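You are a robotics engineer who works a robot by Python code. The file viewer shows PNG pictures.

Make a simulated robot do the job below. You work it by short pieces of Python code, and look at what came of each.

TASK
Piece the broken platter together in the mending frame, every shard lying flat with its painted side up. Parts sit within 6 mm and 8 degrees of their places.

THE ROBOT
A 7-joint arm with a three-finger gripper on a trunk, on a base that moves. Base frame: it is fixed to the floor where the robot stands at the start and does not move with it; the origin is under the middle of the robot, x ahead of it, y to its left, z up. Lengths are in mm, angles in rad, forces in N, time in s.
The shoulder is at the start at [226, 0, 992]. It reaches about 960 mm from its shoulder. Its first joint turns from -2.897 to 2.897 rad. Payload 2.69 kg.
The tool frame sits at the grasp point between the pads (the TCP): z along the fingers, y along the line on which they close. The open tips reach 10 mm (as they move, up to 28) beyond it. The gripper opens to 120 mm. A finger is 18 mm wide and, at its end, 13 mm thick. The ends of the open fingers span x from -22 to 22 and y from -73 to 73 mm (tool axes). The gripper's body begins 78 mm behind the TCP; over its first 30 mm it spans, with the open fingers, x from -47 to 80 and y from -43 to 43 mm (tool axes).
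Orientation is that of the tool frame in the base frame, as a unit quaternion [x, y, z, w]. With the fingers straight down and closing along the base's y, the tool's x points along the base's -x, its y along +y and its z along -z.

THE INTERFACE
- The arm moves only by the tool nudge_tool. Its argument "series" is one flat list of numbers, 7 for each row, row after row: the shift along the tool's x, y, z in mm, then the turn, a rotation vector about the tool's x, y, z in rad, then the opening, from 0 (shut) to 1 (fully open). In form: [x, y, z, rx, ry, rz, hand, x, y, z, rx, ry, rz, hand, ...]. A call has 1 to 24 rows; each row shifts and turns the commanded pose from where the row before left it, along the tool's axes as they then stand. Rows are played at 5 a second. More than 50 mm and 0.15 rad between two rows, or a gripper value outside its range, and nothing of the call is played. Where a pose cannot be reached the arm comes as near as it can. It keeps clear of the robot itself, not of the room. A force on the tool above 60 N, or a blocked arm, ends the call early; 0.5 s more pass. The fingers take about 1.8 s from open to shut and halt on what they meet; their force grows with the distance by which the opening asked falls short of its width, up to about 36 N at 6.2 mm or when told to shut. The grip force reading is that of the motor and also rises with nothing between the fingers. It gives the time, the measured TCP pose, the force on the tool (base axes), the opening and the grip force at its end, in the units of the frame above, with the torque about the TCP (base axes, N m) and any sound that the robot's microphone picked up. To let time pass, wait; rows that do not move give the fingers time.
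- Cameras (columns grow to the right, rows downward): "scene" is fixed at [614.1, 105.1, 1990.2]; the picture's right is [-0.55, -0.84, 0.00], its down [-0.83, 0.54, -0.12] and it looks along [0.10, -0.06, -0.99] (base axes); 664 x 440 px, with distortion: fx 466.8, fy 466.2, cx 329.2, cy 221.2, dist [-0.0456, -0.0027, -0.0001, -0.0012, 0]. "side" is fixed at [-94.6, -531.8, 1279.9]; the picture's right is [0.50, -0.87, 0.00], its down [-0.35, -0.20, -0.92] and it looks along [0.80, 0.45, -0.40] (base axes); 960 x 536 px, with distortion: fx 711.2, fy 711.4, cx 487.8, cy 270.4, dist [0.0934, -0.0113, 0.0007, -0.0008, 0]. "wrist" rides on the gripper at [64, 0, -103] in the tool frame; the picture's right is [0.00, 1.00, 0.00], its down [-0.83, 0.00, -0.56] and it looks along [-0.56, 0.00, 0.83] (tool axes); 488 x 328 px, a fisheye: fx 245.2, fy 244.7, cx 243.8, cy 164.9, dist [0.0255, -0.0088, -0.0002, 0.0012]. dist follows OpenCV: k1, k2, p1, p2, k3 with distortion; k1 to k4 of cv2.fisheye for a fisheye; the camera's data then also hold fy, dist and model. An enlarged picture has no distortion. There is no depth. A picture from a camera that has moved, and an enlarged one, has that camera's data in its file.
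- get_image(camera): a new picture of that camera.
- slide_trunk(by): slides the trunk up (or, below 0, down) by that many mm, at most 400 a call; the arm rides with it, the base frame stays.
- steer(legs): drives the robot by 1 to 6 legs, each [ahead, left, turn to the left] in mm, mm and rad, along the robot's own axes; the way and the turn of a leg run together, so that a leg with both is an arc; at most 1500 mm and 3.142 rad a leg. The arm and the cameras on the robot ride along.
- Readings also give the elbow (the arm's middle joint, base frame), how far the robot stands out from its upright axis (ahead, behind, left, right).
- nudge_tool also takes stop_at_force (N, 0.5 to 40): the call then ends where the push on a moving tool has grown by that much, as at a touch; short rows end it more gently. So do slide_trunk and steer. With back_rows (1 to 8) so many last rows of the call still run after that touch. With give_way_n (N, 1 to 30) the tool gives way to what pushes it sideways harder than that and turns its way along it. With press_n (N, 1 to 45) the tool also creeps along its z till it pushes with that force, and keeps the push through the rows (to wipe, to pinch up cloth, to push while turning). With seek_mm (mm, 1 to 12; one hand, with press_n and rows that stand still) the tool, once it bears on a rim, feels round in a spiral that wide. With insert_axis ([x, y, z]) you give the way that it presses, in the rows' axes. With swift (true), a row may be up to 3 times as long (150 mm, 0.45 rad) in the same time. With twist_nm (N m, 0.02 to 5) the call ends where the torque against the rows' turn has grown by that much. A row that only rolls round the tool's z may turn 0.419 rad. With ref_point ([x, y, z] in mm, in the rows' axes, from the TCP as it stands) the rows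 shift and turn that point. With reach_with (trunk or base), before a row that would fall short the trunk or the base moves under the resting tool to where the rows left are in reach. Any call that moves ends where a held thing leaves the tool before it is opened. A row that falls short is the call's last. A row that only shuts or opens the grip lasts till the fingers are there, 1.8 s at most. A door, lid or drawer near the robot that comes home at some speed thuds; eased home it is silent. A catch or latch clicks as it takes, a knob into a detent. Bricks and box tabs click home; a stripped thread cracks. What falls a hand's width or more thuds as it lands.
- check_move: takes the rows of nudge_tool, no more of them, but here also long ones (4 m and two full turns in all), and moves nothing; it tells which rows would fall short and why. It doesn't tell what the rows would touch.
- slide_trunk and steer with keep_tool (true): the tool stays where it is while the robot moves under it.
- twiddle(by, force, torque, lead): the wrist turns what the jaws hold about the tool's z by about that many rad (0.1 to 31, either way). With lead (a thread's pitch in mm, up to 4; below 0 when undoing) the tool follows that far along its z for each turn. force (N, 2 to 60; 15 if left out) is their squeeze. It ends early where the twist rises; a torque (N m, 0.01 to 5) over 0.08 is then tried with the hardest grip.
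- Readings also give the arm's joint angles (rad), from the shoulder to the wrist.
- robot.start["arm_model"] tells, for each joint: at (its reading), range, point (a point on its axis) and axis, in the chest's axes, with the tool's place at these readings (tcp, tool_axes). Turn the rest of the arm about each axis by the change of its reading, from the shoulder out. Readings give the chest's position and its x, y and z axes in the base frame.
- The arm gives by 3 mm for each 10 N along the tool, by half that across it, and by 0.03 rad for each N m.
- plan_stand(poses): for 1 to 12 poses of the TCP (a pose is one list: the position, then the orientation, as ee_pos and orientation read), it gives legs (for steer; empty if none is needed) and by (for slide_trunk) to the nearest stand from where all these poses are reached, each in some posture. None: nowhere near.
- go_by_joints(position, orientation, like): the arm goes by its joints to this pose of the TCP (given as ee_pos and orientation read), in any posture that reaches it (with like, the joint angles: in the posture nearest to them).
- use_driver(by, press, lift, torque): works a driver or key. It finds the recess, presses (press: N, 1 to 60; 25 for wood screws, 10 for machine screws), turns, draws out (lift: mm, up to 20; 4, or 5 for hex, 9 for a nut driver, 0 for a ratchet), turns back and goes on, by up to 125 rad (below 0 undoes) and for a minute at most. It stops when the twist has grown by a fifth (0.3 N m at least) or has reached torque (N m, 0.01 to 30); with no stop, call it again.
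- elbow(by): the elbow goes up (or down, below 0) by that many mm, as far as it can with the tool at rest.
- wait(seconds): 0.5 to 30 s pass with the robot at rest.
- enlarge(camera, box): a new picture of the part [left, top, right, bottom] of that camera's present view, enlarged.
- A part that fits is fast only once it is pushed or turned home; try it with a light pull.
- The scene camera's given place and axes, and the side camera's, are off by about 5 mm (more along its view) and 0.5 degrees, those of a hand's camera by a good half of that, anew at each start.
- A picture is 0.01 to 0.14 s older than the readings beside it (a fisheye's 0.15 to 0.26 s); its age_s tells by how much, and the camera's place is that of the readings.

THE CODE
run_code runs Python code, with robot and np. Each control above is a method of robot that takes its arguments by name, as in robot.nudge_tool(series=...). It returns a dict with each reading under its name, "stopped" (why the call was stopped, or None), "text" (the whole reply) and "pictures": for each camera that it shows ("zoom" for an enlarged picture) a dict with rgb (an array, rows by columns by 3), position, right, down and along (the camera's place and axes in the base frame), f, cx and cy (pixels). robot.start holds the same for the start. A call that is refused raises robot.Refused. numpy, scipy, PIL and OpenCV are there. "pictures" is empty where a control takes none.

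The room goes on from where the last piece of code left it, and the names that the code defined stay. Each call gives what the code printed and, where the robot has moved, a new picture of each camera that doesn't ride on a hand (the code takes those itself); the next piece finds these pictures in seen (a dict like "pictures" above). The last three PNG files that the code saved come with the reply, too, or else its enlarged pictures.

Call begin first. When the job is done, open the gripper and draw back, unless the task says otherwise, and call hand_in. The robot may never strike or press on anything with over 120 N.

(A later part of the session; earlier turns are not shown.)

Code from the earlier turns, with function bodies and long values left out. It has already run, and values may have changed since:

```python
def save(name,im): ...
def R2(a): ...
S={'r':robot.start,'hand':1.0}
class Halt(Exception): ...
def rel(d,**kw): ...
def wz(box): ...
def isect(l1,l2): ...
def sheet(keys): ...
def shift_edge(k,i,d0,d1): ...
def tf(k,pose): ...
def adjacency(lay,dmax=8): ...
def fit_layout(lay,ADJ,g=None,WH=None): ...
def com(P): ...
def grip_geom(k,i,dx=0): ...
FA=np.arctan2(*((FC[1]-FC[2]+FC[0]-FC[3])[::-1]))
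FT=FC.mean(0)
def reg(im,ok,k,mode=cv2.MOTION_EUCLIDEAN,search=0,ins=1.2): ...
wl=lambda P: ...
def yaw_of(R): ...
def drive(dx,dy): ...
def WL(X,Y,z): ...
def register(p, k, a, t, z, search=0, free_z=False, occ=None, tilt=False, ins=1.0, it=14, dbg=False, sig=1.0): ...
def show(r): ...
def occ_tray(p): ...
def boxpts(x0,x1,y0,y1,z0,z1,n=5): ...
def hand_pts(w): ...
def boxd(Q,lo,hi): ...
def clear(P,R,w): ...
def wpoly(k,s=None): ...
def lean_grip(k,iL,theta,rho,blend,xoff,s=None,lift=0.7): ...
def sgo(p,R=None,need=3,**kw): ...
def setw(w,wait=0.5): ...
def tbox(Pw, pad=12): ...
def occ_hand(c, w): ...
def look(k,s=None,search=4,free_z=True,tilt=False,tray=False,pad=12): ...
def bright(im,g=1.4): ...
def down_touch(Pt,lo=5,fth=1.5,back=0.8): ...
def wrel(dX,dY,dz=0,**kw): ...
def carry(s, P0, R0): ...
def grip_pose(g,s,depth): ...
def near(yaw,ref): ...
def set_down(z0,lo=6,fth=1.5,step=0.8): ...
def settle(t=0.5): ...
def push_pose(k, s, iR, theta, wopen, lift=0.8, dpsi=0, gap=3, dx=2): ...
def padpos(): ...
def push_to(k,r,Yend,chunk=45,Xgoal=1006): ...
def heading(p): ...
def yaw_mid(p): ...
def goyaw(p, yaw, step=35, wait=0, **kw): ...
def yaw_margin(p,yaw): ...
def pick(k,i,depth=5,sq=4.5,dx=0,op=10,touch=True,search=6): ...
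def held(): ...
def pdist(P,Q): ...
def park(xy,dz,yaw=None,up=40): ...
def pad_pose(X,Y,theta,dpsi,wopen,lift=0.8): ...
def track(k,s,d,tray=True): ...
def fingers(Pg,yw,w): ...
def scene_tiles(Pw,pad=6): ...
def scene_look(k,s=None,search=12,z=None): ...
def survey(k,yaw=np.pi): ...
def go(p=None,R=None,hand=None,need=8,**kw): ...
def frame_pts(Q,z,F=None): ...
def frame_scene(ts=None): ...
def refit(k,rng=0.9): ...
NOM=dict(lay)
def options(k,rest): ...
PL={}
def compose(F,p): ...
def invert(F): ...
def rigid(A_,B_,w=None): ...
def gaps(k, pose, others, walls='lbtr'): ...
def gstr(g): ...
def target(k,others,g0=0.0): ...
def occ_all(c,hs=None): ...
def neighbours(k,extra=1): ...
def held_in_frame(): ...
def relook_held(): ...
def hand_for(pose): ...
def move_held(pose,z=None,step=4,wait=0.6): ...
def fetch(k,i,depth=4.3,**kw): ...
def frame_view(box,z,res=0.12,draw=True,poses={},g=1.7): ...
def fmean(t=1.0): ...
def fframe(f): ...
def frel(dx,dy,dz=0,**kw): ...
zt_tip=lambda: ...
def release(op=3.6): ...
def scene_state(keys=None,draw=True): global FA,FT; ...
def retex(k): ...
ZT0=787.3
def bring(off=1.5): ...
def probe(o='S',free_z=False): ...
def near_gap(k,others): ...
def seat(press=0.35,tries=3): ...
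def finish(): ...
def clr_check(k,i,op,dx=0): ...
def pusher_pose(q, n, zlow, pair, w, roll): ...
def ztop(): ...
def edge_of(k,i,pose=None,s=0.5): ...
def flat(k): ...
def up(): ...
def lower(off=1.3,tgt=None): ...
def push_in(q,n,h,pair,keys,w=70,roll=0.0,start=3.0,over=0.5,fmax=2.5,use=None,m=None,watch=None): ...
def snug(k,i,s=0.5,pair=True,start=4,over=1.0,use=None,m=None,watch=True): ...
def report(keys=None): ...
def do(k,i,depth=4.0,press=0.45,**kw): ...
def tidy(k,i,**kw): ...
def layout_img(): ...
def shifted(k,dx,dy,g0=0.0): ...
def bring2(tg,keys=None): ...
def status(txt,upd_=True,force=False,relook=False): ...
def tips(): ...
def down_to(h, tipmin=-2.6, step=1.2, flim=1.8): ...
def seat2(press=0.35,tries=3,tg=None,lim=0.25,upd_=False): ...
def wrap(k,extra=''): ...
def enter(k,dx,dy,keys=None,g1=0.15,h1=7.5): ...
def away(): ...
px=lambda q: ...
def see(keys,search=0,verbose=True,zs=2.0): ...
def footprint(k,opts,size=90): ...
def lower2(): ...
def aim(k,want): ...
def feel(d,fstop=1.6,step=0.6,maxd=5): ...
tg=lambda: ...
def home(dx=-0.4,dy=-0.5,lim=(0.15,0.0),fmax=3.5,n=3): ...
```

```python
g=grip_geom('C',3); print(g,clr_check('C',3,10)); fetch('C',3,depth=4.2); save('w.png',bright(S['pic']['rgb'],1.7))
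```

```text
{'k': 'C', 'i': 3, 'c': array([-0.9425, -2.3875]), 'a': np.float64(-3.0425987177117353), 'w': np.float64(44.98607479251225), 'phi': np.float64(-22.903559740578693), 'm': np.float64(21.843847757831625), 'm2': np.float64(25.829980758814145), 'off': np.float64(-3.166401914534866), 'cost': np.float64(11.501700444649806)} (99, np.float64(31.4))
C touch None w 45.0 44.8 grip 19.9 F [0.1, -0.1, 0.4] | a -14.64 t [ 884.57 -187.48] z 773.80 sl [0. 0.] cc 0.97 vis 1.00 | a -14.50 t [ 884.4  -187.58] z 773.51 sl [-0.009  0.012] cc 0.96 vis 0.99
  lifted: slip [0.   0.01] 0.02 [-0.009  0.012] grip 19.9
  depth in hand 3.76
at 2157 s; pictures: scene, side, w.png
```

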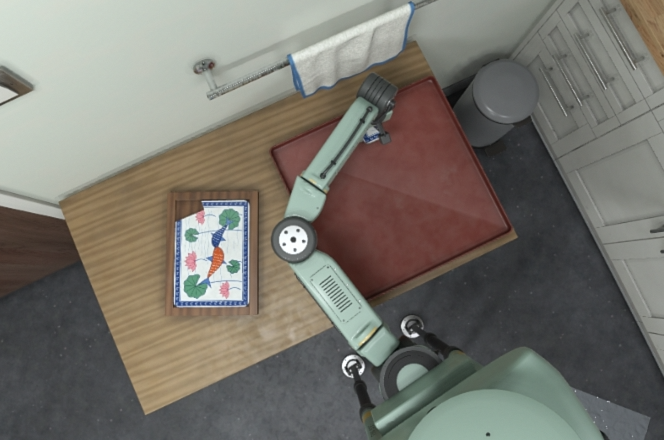

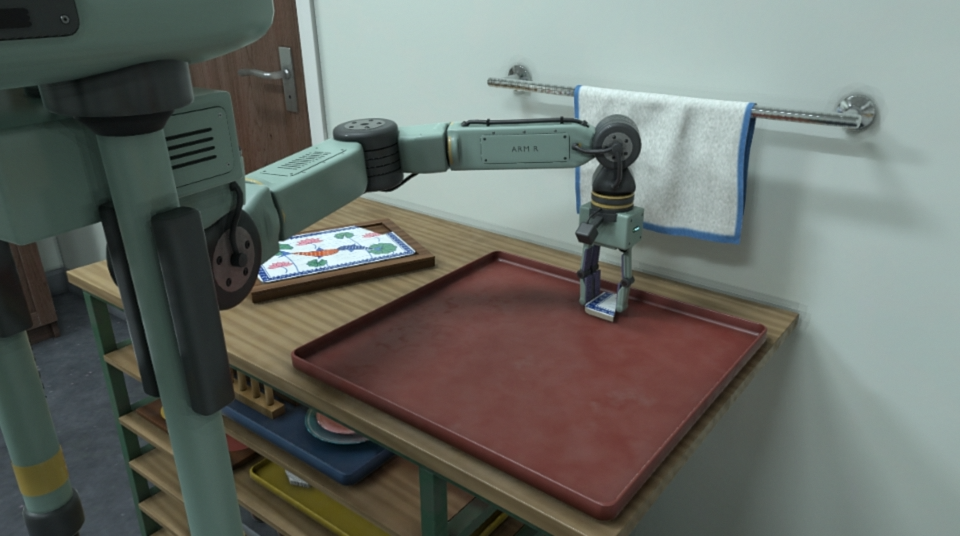

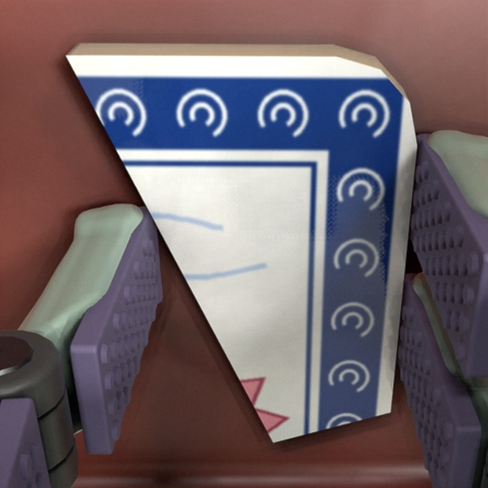

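```python
rel([0,0,36],step=8); goyaw([830,60,S['P'][2]+8],np.radians(130),step=22)
bring2(lambda: shifted('C',1.5,2.4),'HQRAG')
if down_to(7.4): raise Halt('touched')
status('stage 1',force=True,upd_=False); save('w.png',bright(wz([120,20,370,270])['rgb'],1.6))
```

```text
held moved 0.07 grip 19.9
   see zt 785.32 {'H': '0.12(v0.8 z+0.2)', 'Q': '0.33(v0.3 z+1.2)', 'R': '0.12(v1.0 z+0.2)', 'A': '0.32(v0.9 z-0.8)', 'G': '0.12(v0.6 z-0.0)'}
  hover: h 11.2 tips 7.5 A:1.88/2.09 H:2.71/2.50 Q:2.85/2.48 r:1.79/1.30 t:-0.82/-1.21   seen HQRAG
  stage 1: h 7.5 tips 3.8 A:1.00/1.20 H:2.43/2.21 Q:2.56/2.18 r:1.72/1.22 t:0.12/-0.27 F [ 1.  -0.2 -0.5]  seen HQRAG
at 2176 s; pictures: scene, side, w.png
```

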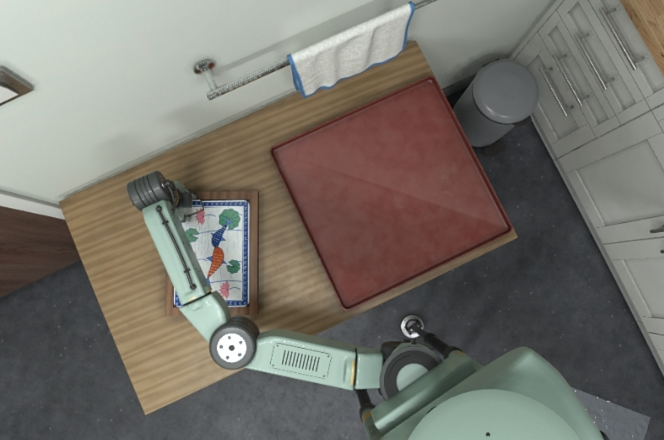

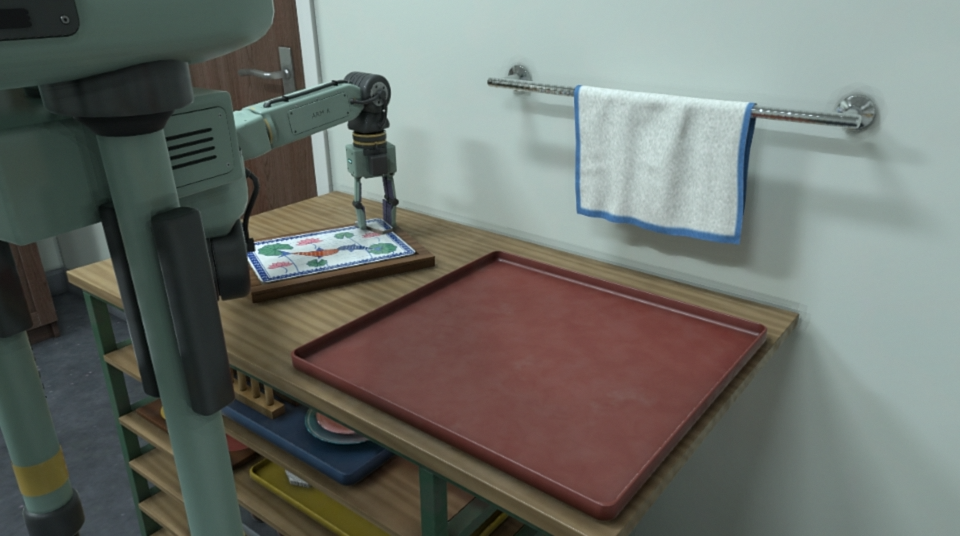

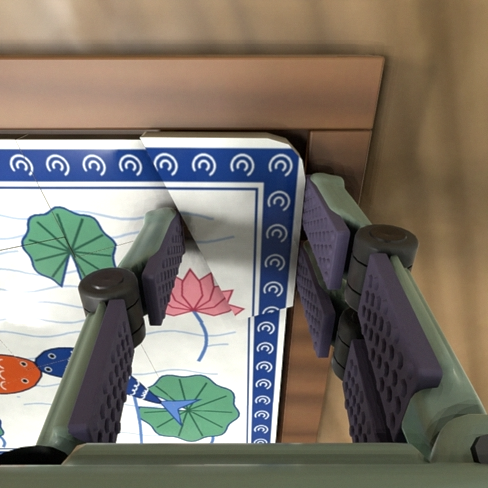

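```python
for i in range(3):
    move_held(target('C',PL,0.1),step=1.5); g,f=status('against',force=True,upd_=False)
    if min(v for n_,v in g if n_ in 'tr')>0.9: break
else: raise Halt('no room')
lower2(); save('w.png',bright(wz([150,60,350,260])['rgb'],1.6))
```

```text
against: h 7.2 tips 3.4 A:0.51/0.50 H:0.34/0.43 Q:0.77/0.80 r:2.83/2.92 t:0.99/1.08 F [0.2 0.  0.6]  seen HQRAG
  felt [1.1 0.7 2.8] at h 2.4 tips -1.4
  low: h 4.3 tips 0.5 A:0.70/0.71 H:0.39/0.44 Q:0.82/0.83 r:2.88/2.95 t:0.78/0.85 F [1.5 0.4 3.2] slip 0.07 seen HQRAG
at 2187 s; pictures: scene, side, w.png
```

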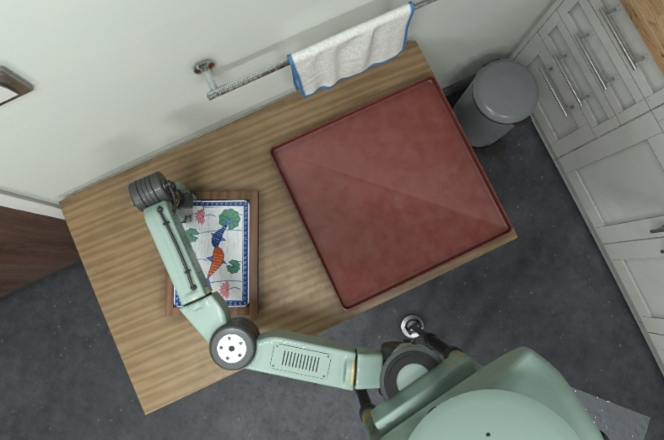

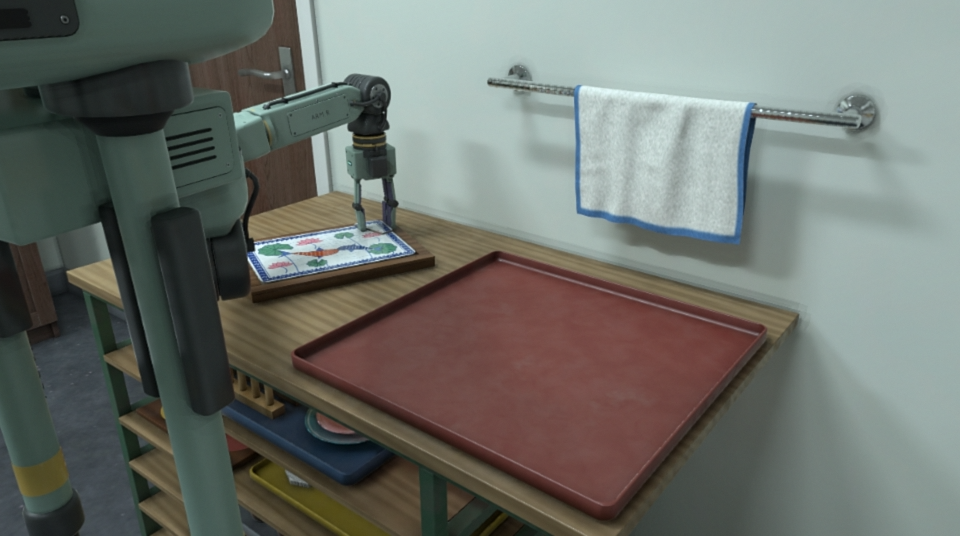

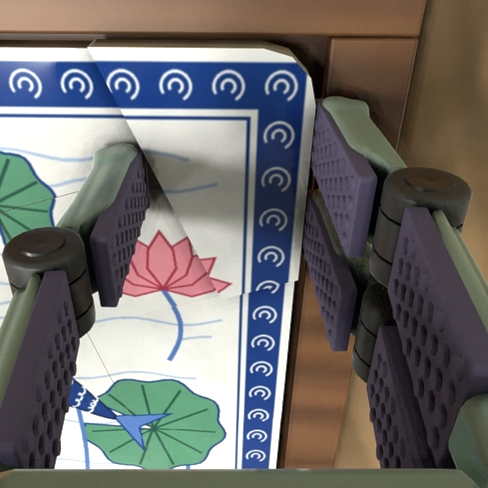

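```python
seat2(0.1,tries=1); finish(); goyaw([830,60,865],np.radians(100)); away(); scene_state(); report()
for k in PL: print(k,'off nominal %.2f mm %.2f deg'%(np.linalg.norm(PL[k][1]-NOM[k][1]),np.degrees((PL[k][0]-NOM[k][0]+np.pi)%(2*np.pi)-np.pi)),end='; ')
```

```text
seat: h 4.3 tips 0.5 A:0.46/0.55 H:-0.04/0.03 Q:0.16/0.04 r:3.52/3.38 t:1.35/1.25 F [2.3 1.7 2.4] slip 0.02 seen HQRAG
  released C shift [0.   0.54] turn 0.01 z-zt -0.20 slope [0.006 0.005] cc 0.97
  frame -0.01 deg [-0.16 -0.04] cc 0.99 | changes {'S': 0.01, 'E': 0.06, 'F': 0.04, 'N': 0.05, 'T': 0.04, 'M': 0.01, 'J': 0.04, 'D': 0.03, 'I': 0.36, 'P': 0.08, 'L': 0.36, 'K': 0.23, 'B': 0.25, 'O': 0.13, 'A': 0.01, 'G': 0.0, 'R': 0.06, 'Q': 0.05, 'H': 0.24, 'C': 0.73}
    S l:0.19/0.17 b:-0.18/-0.12 | off tight [ 0.07 -0.14] 0.14
    E S:0.03/-0.14 b:-0.15/-0.08 | off tight [-0.11 -0.16] 0.10
    F E:0.08/0.09 b:-0.19/-0.16 | off tight [ 0.02 -0.25] 0.13
    N F:-0.31/-0.21 b:-0.25/-0.12 | off tight [-0.36 -0.11] 0.10
    T E:0.26/0.36 F:0.27/0.29 N:-0.02/-0.04 | off tight [-0.05 -0.08] 0.02
    M N:-0.08/-0.23 T:-0.02/-0.23 | off tight [-0.34 -0.19] -0.13
    J E:-0.02/-0.02 S:-0.04/0.03 l:0.01/0.11 | off tight [ 0.03 -0.08] 0.13
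    D E:0.38/0.37 J:-0.00/-0.18 T:0.23/0.27 | off tight [-0.27  0.06] 0.00
    I D:-0.07/0.38 M:0.17/-0.01 T:0.55/0.46 | off tight [-0.14  0.06] -0.49
    P D:-0.12/-0.15 J:-0.10/-0.24 t:1.76/1.72 l:-0.01/0.01 | off tight [ 0.1  -0.12] 0.10
    L I:0.21/-0.11 P:-0.17/-0.31 t:1.64/1.45 | off tight [-0.18  0.05] -0.10
    K N:0.03/0.06 b:-0.15/-0.10 | off tight [-0.26 -0.18] 0.07
    B K:0.12/0.12 N:0.08/-0.00 | off tight [-0.37 -0.2 ] 0.06
    O K:-0.03/-0.00 b:-0.05/0.02 r:3.26/3.34 | off tight [-0.36 -0.01] 0.06
    A B:0.05/-0.02 K:-0.04/-0.11 O:-0.11/-0.15 r:3.26/3.30 | off tight [-0.39 -0.19] 0.01
    G B:-0.22/0.05 I:-0.12/-0.10 M:0.17/0.10 | off tight [-0.32 -0.32] -0.07
    R G:0.27/0.27 I:-0.22/-0.29 L:-0.22/-0.11 t:1.81/1.59 | off tight [-0.31 -0.09] -0.12
    Q A:0.09/0.03 B:0.14/0.11 G:0.03/0.42 | off tight [-0.28 -0.17] -0.09
    H G:0.11/0.11 Q:0.06/-0.18 R:0.01/0.01 t:2.12/1.97 | off tight [-0.22 -0.34] -0.15
    C A:1.13/1.21 H:-0.04/0.08 Q:0.26/0.27 r:3.62/3.69 t:0.62/0.69 | off tight [-0.67  0.96] 0.09
S off nominal 0.24 mm 0.12 deg; E off nominal 0.74 mm 0.07 deg; F off nominal 1.20 mm 0.12 deg; N off nominal 2.10 mm 0.12 deg; T off nominal 1.13 mm 0.05 deg; M off nominal 1.93 mm -0.14 deg; J off nominal 0.84 mm 0.15 deg; D off nominal 1.26 mm 0.02 deg; I off nominal 1.65 mm -0.48 deg; P off nominal 1.55 mm 0.07 deg; L off nominal 1.80 mm -0.13 deg; K off nominal 2.60 mm 0.10 deg; B off nominal 2.69 mm 0.09 deg; O off nominal 3.19 mm 0.06 deg; A off nominal 3.28 mm -0.02 deg; G off nominal 2.49 mm -0.13 deg; R off nominal 2.43 mm -0.20 deg; Q off nominal 2.92 mm -0.11 deg; H off nominal 3.03 mm -0.23 deg; C off nominal 3.51 mm 0.08 deg;
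at 2199 s; pictures: scene, side, state.png
```

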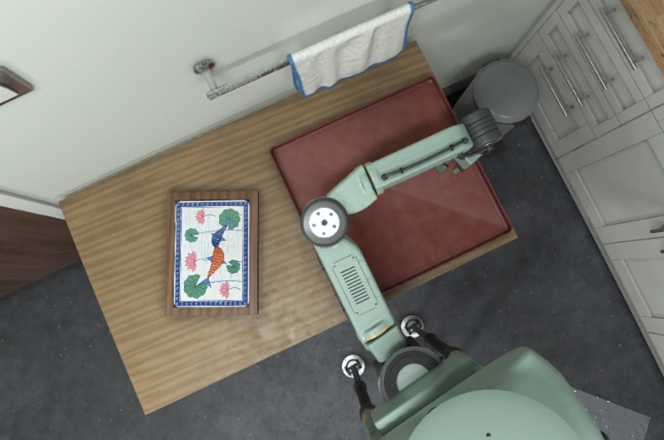

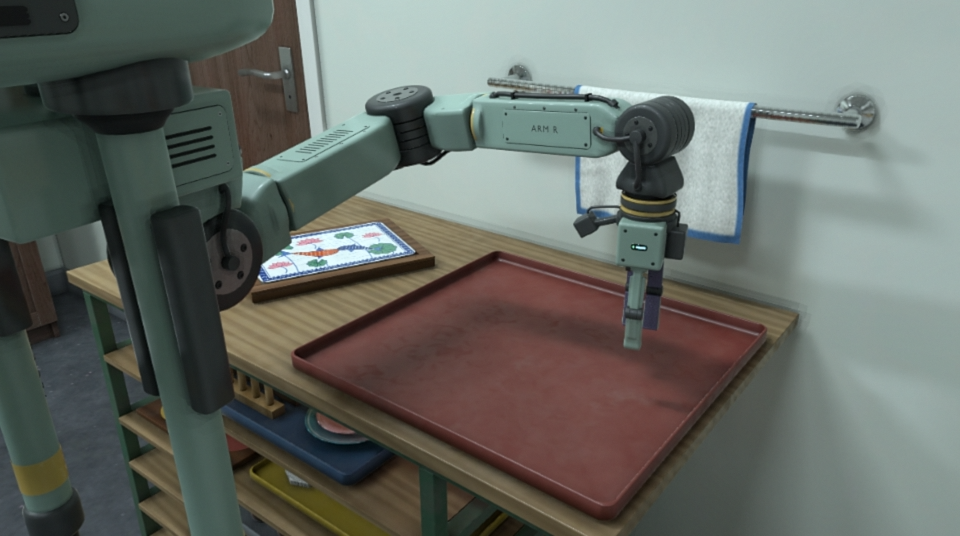

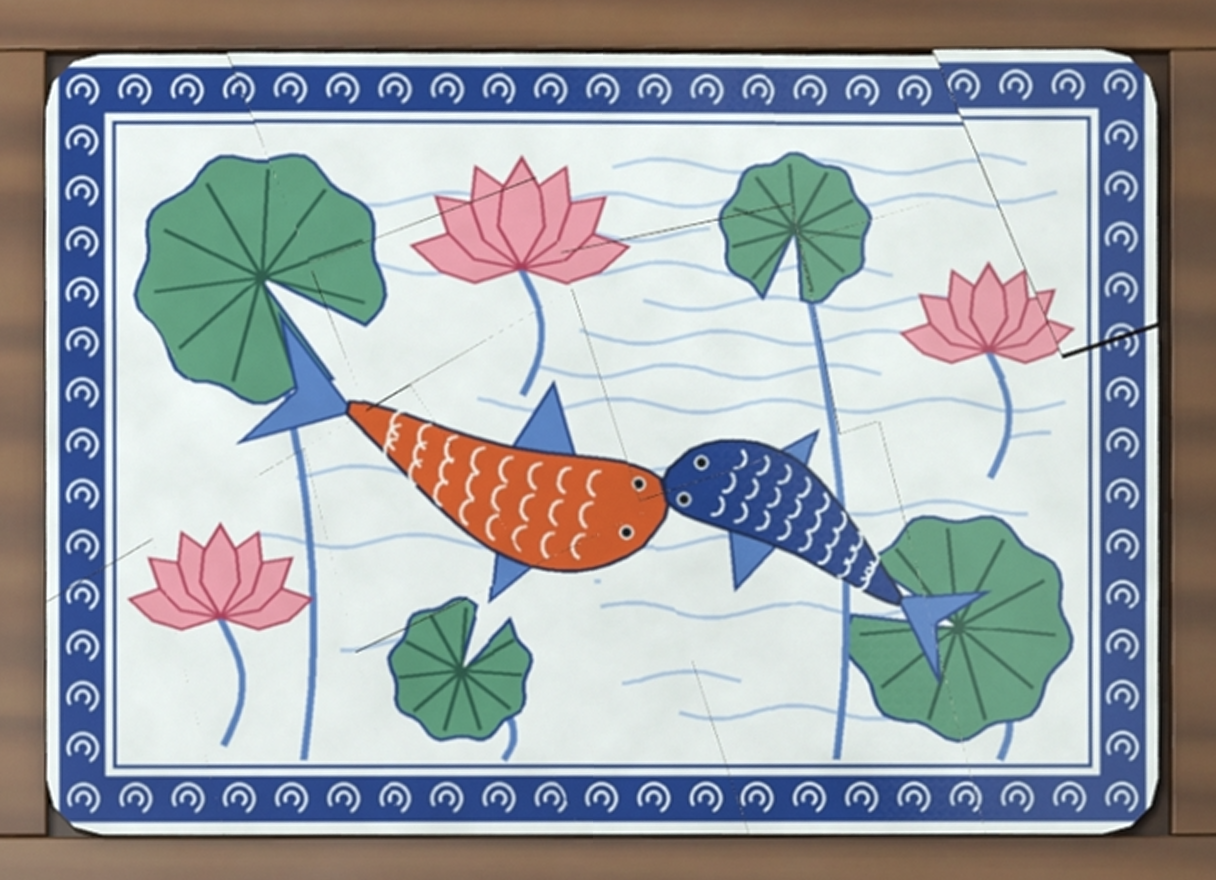

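```python
setw(110,0); S['F']=(FA,FT.copy()); S['zt']=ZT0; res={}
for (fx,fy),ks in (((-95,-45),'SEJF'),((-85,55),'PLDI'),((-10,-35),'TMNF'),((15,50),'RGI'),((65,-45),'KBOA'),((90,55),'QHCA')):
    p=R2(FA)@[fx,fy]+FT; goyaw([p[0],p[1],862],FA+np.pi,step=30,wait=0.7); see(ks,search=5,verbose=False)
    for k in ks:
        a,t=compose(S['F'],PL[k]); r=look(k,dict(a=a,t=t,z=S['zt']),search=2,tilt=True)
        if r: print(k,'z-zt %+.2f'%(r['z']-S['zt']),'tilt %.1f deg'%np.degrees(np.linalg.norm(r['sl'])),'cc %.2f vis %.1f'%(r['cc'],r['vis']))
    print('--')
save('w.png',bright(wz([100,0,390,290])['rgb'],1.4))
```

```text
S z-zt +0.11 tilt 0.6 deg cc 0.99 vis 1.0
E z-zt +0.51 tilt 1.0 deg cc 0.99 vis 1.0
J z-zt -1.03 tilt 1.2 deg cc 0.99 vis 1.0
F z-zt -0.61 tilt 0.5 deg cc 0.99 vis 1.0
--
P z-zt +0.10 tilt 0.5 deg cc 0.99 vis 1.0
L z-zt -0.54 tilt 1.1 deg cc 0.99 vis 1.0
D z-zt +0.54 tilt 0.4 deg cc 0.99 vis 1.0
I z-zt +0.04 tilt 0.7 deg cc 0.99 vis 1.0
--
T z-zt +0.09 tilt 1.0 deg cc 0.99 vis 1.0
M z-zt -0.35 tilt 0.8 deg cc 0.98 vis 1.0
N z-zt -0.98 tilt 0.4 deg cc 0.98 vis 1.0
F z-zt +0.16 tilt 0.9 deg cc 1.00 vis 1.0
--
R z-zt -0.12 tilt 0.6 deg cc 0.98 vis 1.0
G z-zt +0.16 tilt 0.5 deg cc 0.99 vis 1.0
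I z-zt +0.38 tilt 1.1 deg cc 1.00 vis 1.0
--
K z-zt +0.17 tilt 0.6 deg cc 0.99 vis 1.0
B z-zt +0.42 tilt 0.7 deg cc 0.97 vis 1.0
O z-zt -0.04 tilt 0.5 deg cc 0.95 vis 1.0
A z-zt -0.16 tilt 0.4 deg cc 0.99 vis 1.0
--
Q z-zt +1.19 tilt 1.9 deg cc 0.98 vis 1.0
H z-zt +0.36 tilt 0.8 deg cc 0.98 vis 1.0
C z-zt +0.01 tilt 0.4 deg cc 0.97 vis 1.0
A z-zt -0.25 tilt 0.3 deg cc 0.99 vis 0.9
--
at 2216 s; pictures: scene, side, w.png
```

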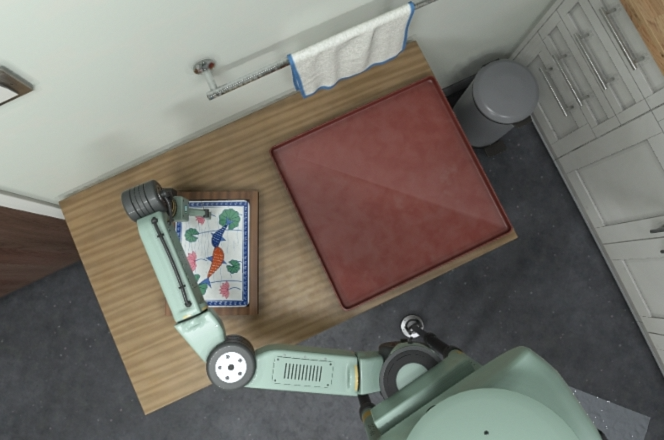

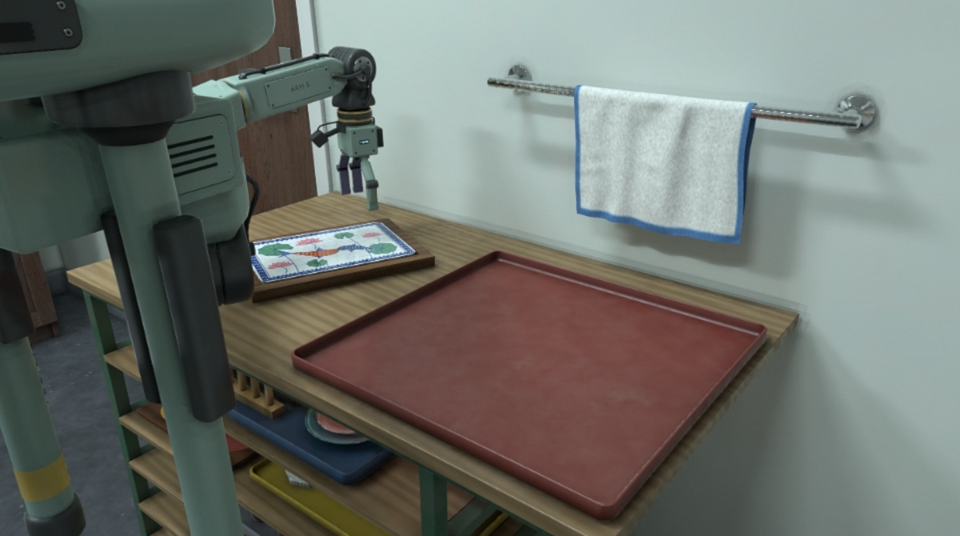

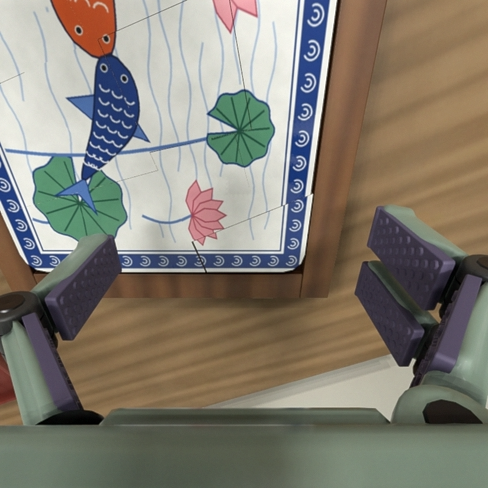

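```python
a,t=compose(S['F'],PL['Q']); b=tbox(np.c_[tf('Q',(a,t)),np.full(4,S['zt'])],12); save('q.png',bright(wz(b)['rgb'],1.5))
goyaw([800,120,880],np.radians(140)); goyaw([660,-130,900],np.pi*0.8,wait=0.5); setw(120,0.5)
drive(-112,0); goyaw([600,-220,930],np.pi*0.8,wait=0.5)
z=robot.enlarge(camera='side',box=[215,195,445,325])['pictures']['zoom']['rgb']; save('side.png',z)
scene_state()
```

```text
None [17.1, 86.1, 0.002] [144.6, 86.7, 988.3]
  frame -0.01 deg [-0.16 -0.04] cc 0.99 | changes {'S': 0.0, 'E': 0.0, 'F': 0.0, 'N': 0.0, 'T': 0.0, 'M': 0.0, 'J': 0.0, 'D': 0.0, 'I': 0.0, 'P': 0.0, 'L': 0.0, 'K': 0.02, 'B': 0.0, 'O': 0.0, 'A': 0.0, 'G': 0.0, 'R': 0.0, 'Q': 0.0, 'H': 0.12, 'C': 0.0}
at 2227 s; pictures: scene, side, q.png, side.png, state.png
```

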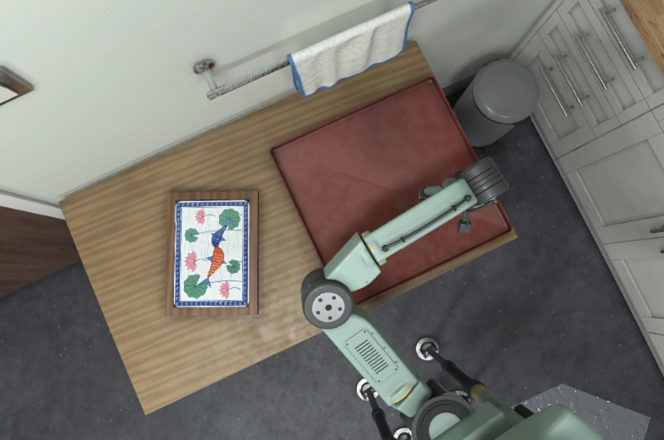

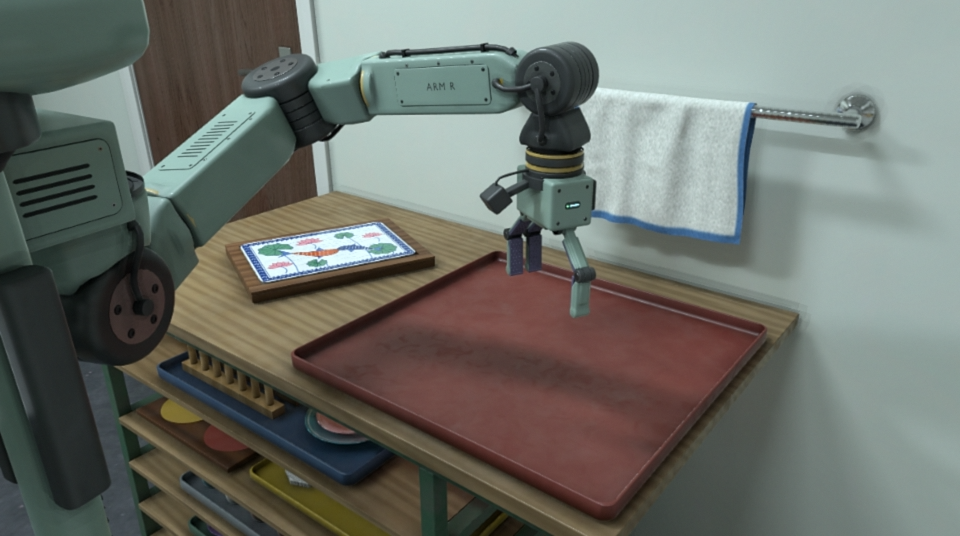

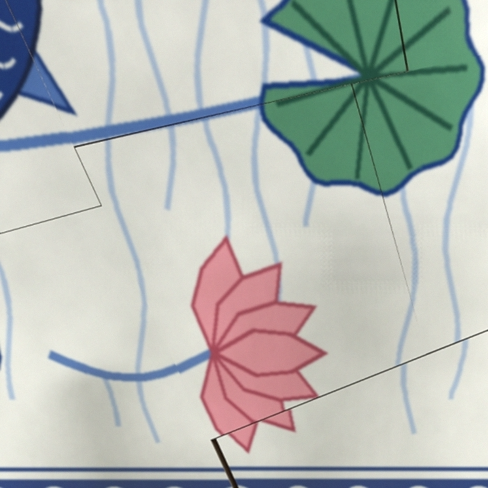

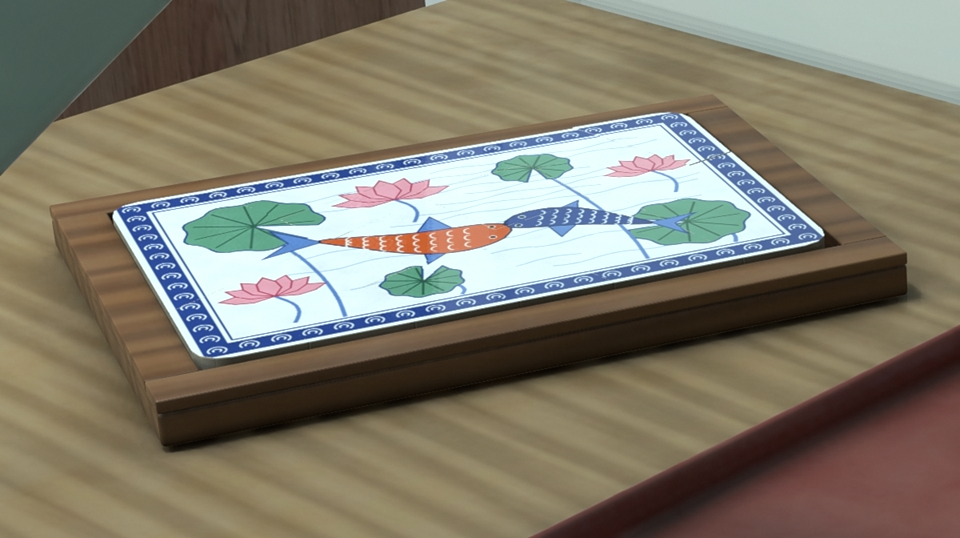

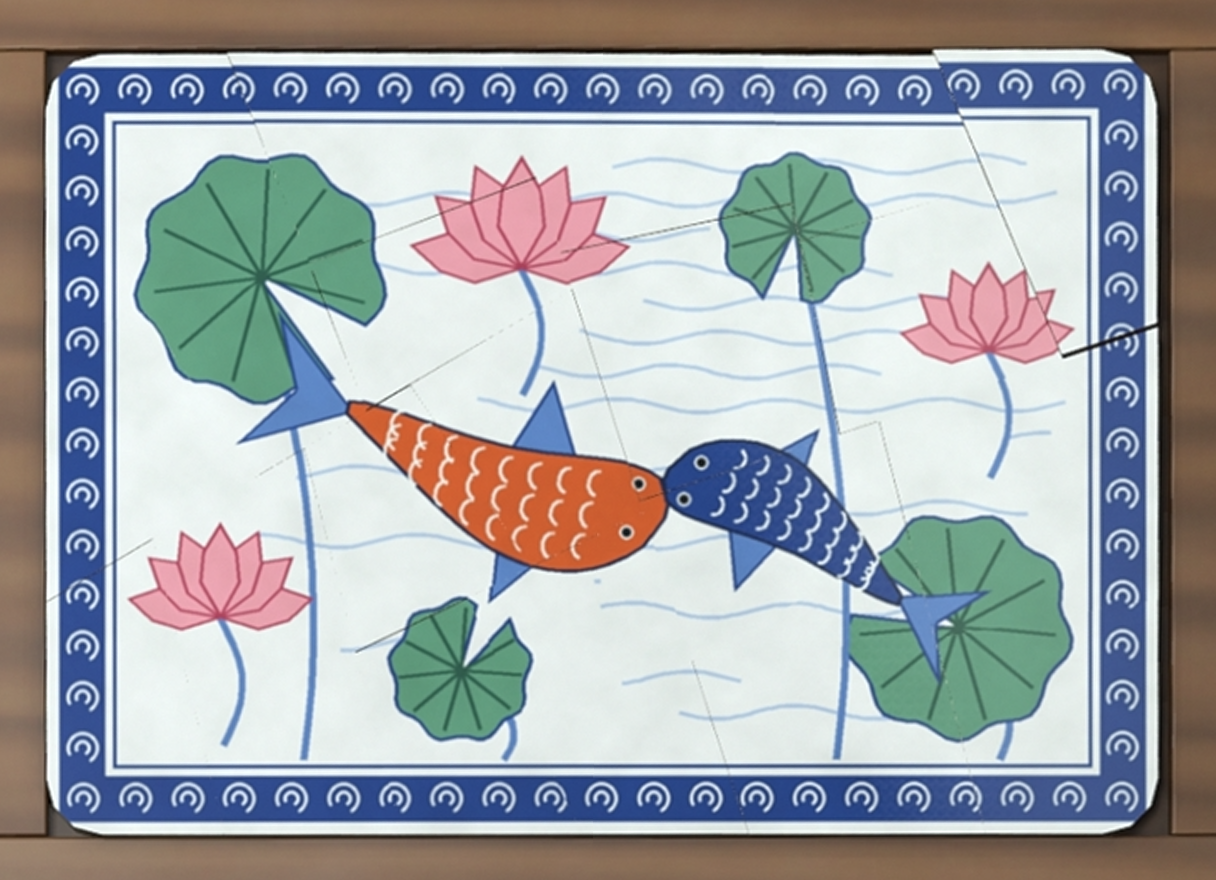

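```python
goyaw([560,-20,930],np.pi*0.8,wait=0.5)
a=robot.start['pictures']; s=robot.get_image(camera='scene')['pictures']['scene']['rgb']; d=robot.get_image(camera='side')['pictures']['side']['rgb']
save('cmp1.png',np.hstack([a['scene']['rgb'],s])); save('cmp2.png',np.vstack([a['side']['rgb'],d]))
r=robot.wait(seconds=2); print(r['text'][:600])
```

```text
t: 2230.9
ee_pos: [559.9, -21.2, 929.5]
orientation: [0.309, 0.951, -0.001, -0.001]
force: [-0.4, 0.1, -0.4]
mean force: [-0.01, 0.21, 0.1]
ft_torque: [0.01, 0.02, -0.04]
gripper_width: 119.6
grasp_force: 0.1
joint angles: [-0.855, 1.805, 1.138, 2.243, -2.03, -1.745, -0.853]
elbow: [496.3, 329.6, 1086.3]
trunk travel left (down, up): [-566.0, 47.0]
robot x, y, heading: [17.4, 86.1, 0.002]
stands out: [604.0, 306.0, 308.0, 306.0]
chest position: [146.3, 86.7, 988.9]
chest axes: [[1.0, -0.0006, 0.0], [0.0006, 1.0, 0.0], [0.0, 0.0, 1.0]]
stops so far: 2
at 2231 s; pictures: scene, side, cmp1.png, cmp2.png
```

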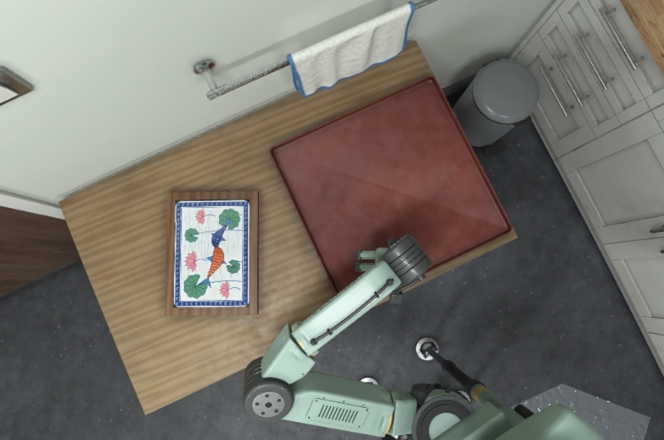

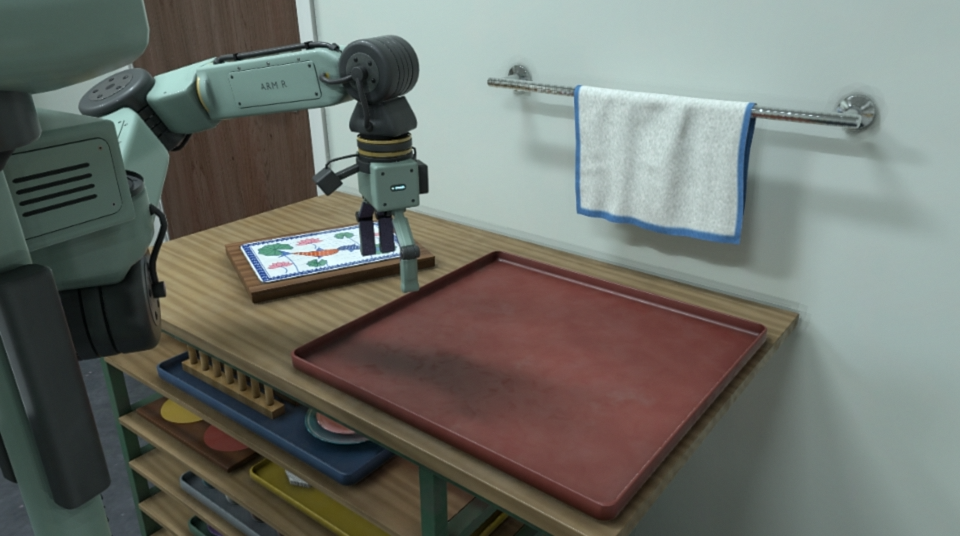

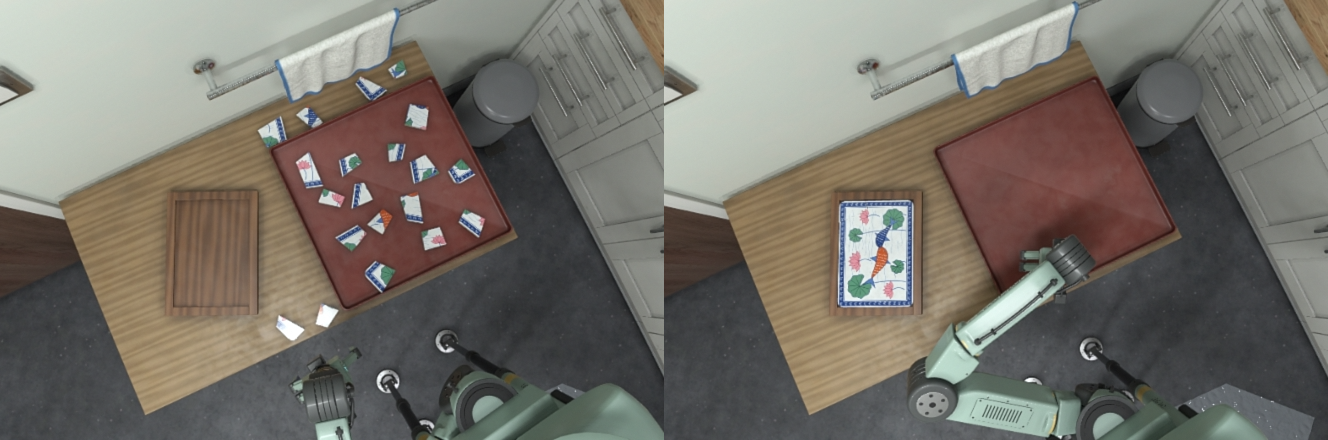

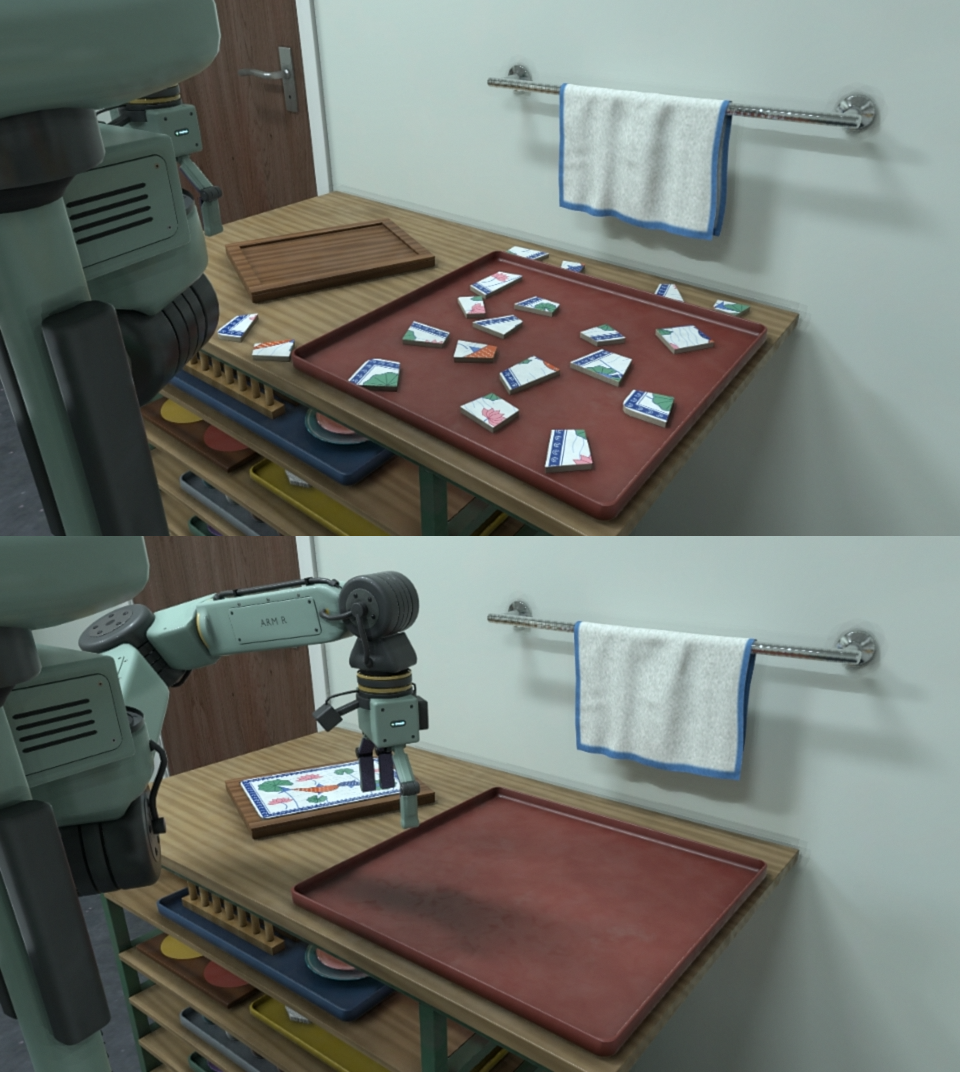

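Request:
hand_in()

```text
Handed in.
```

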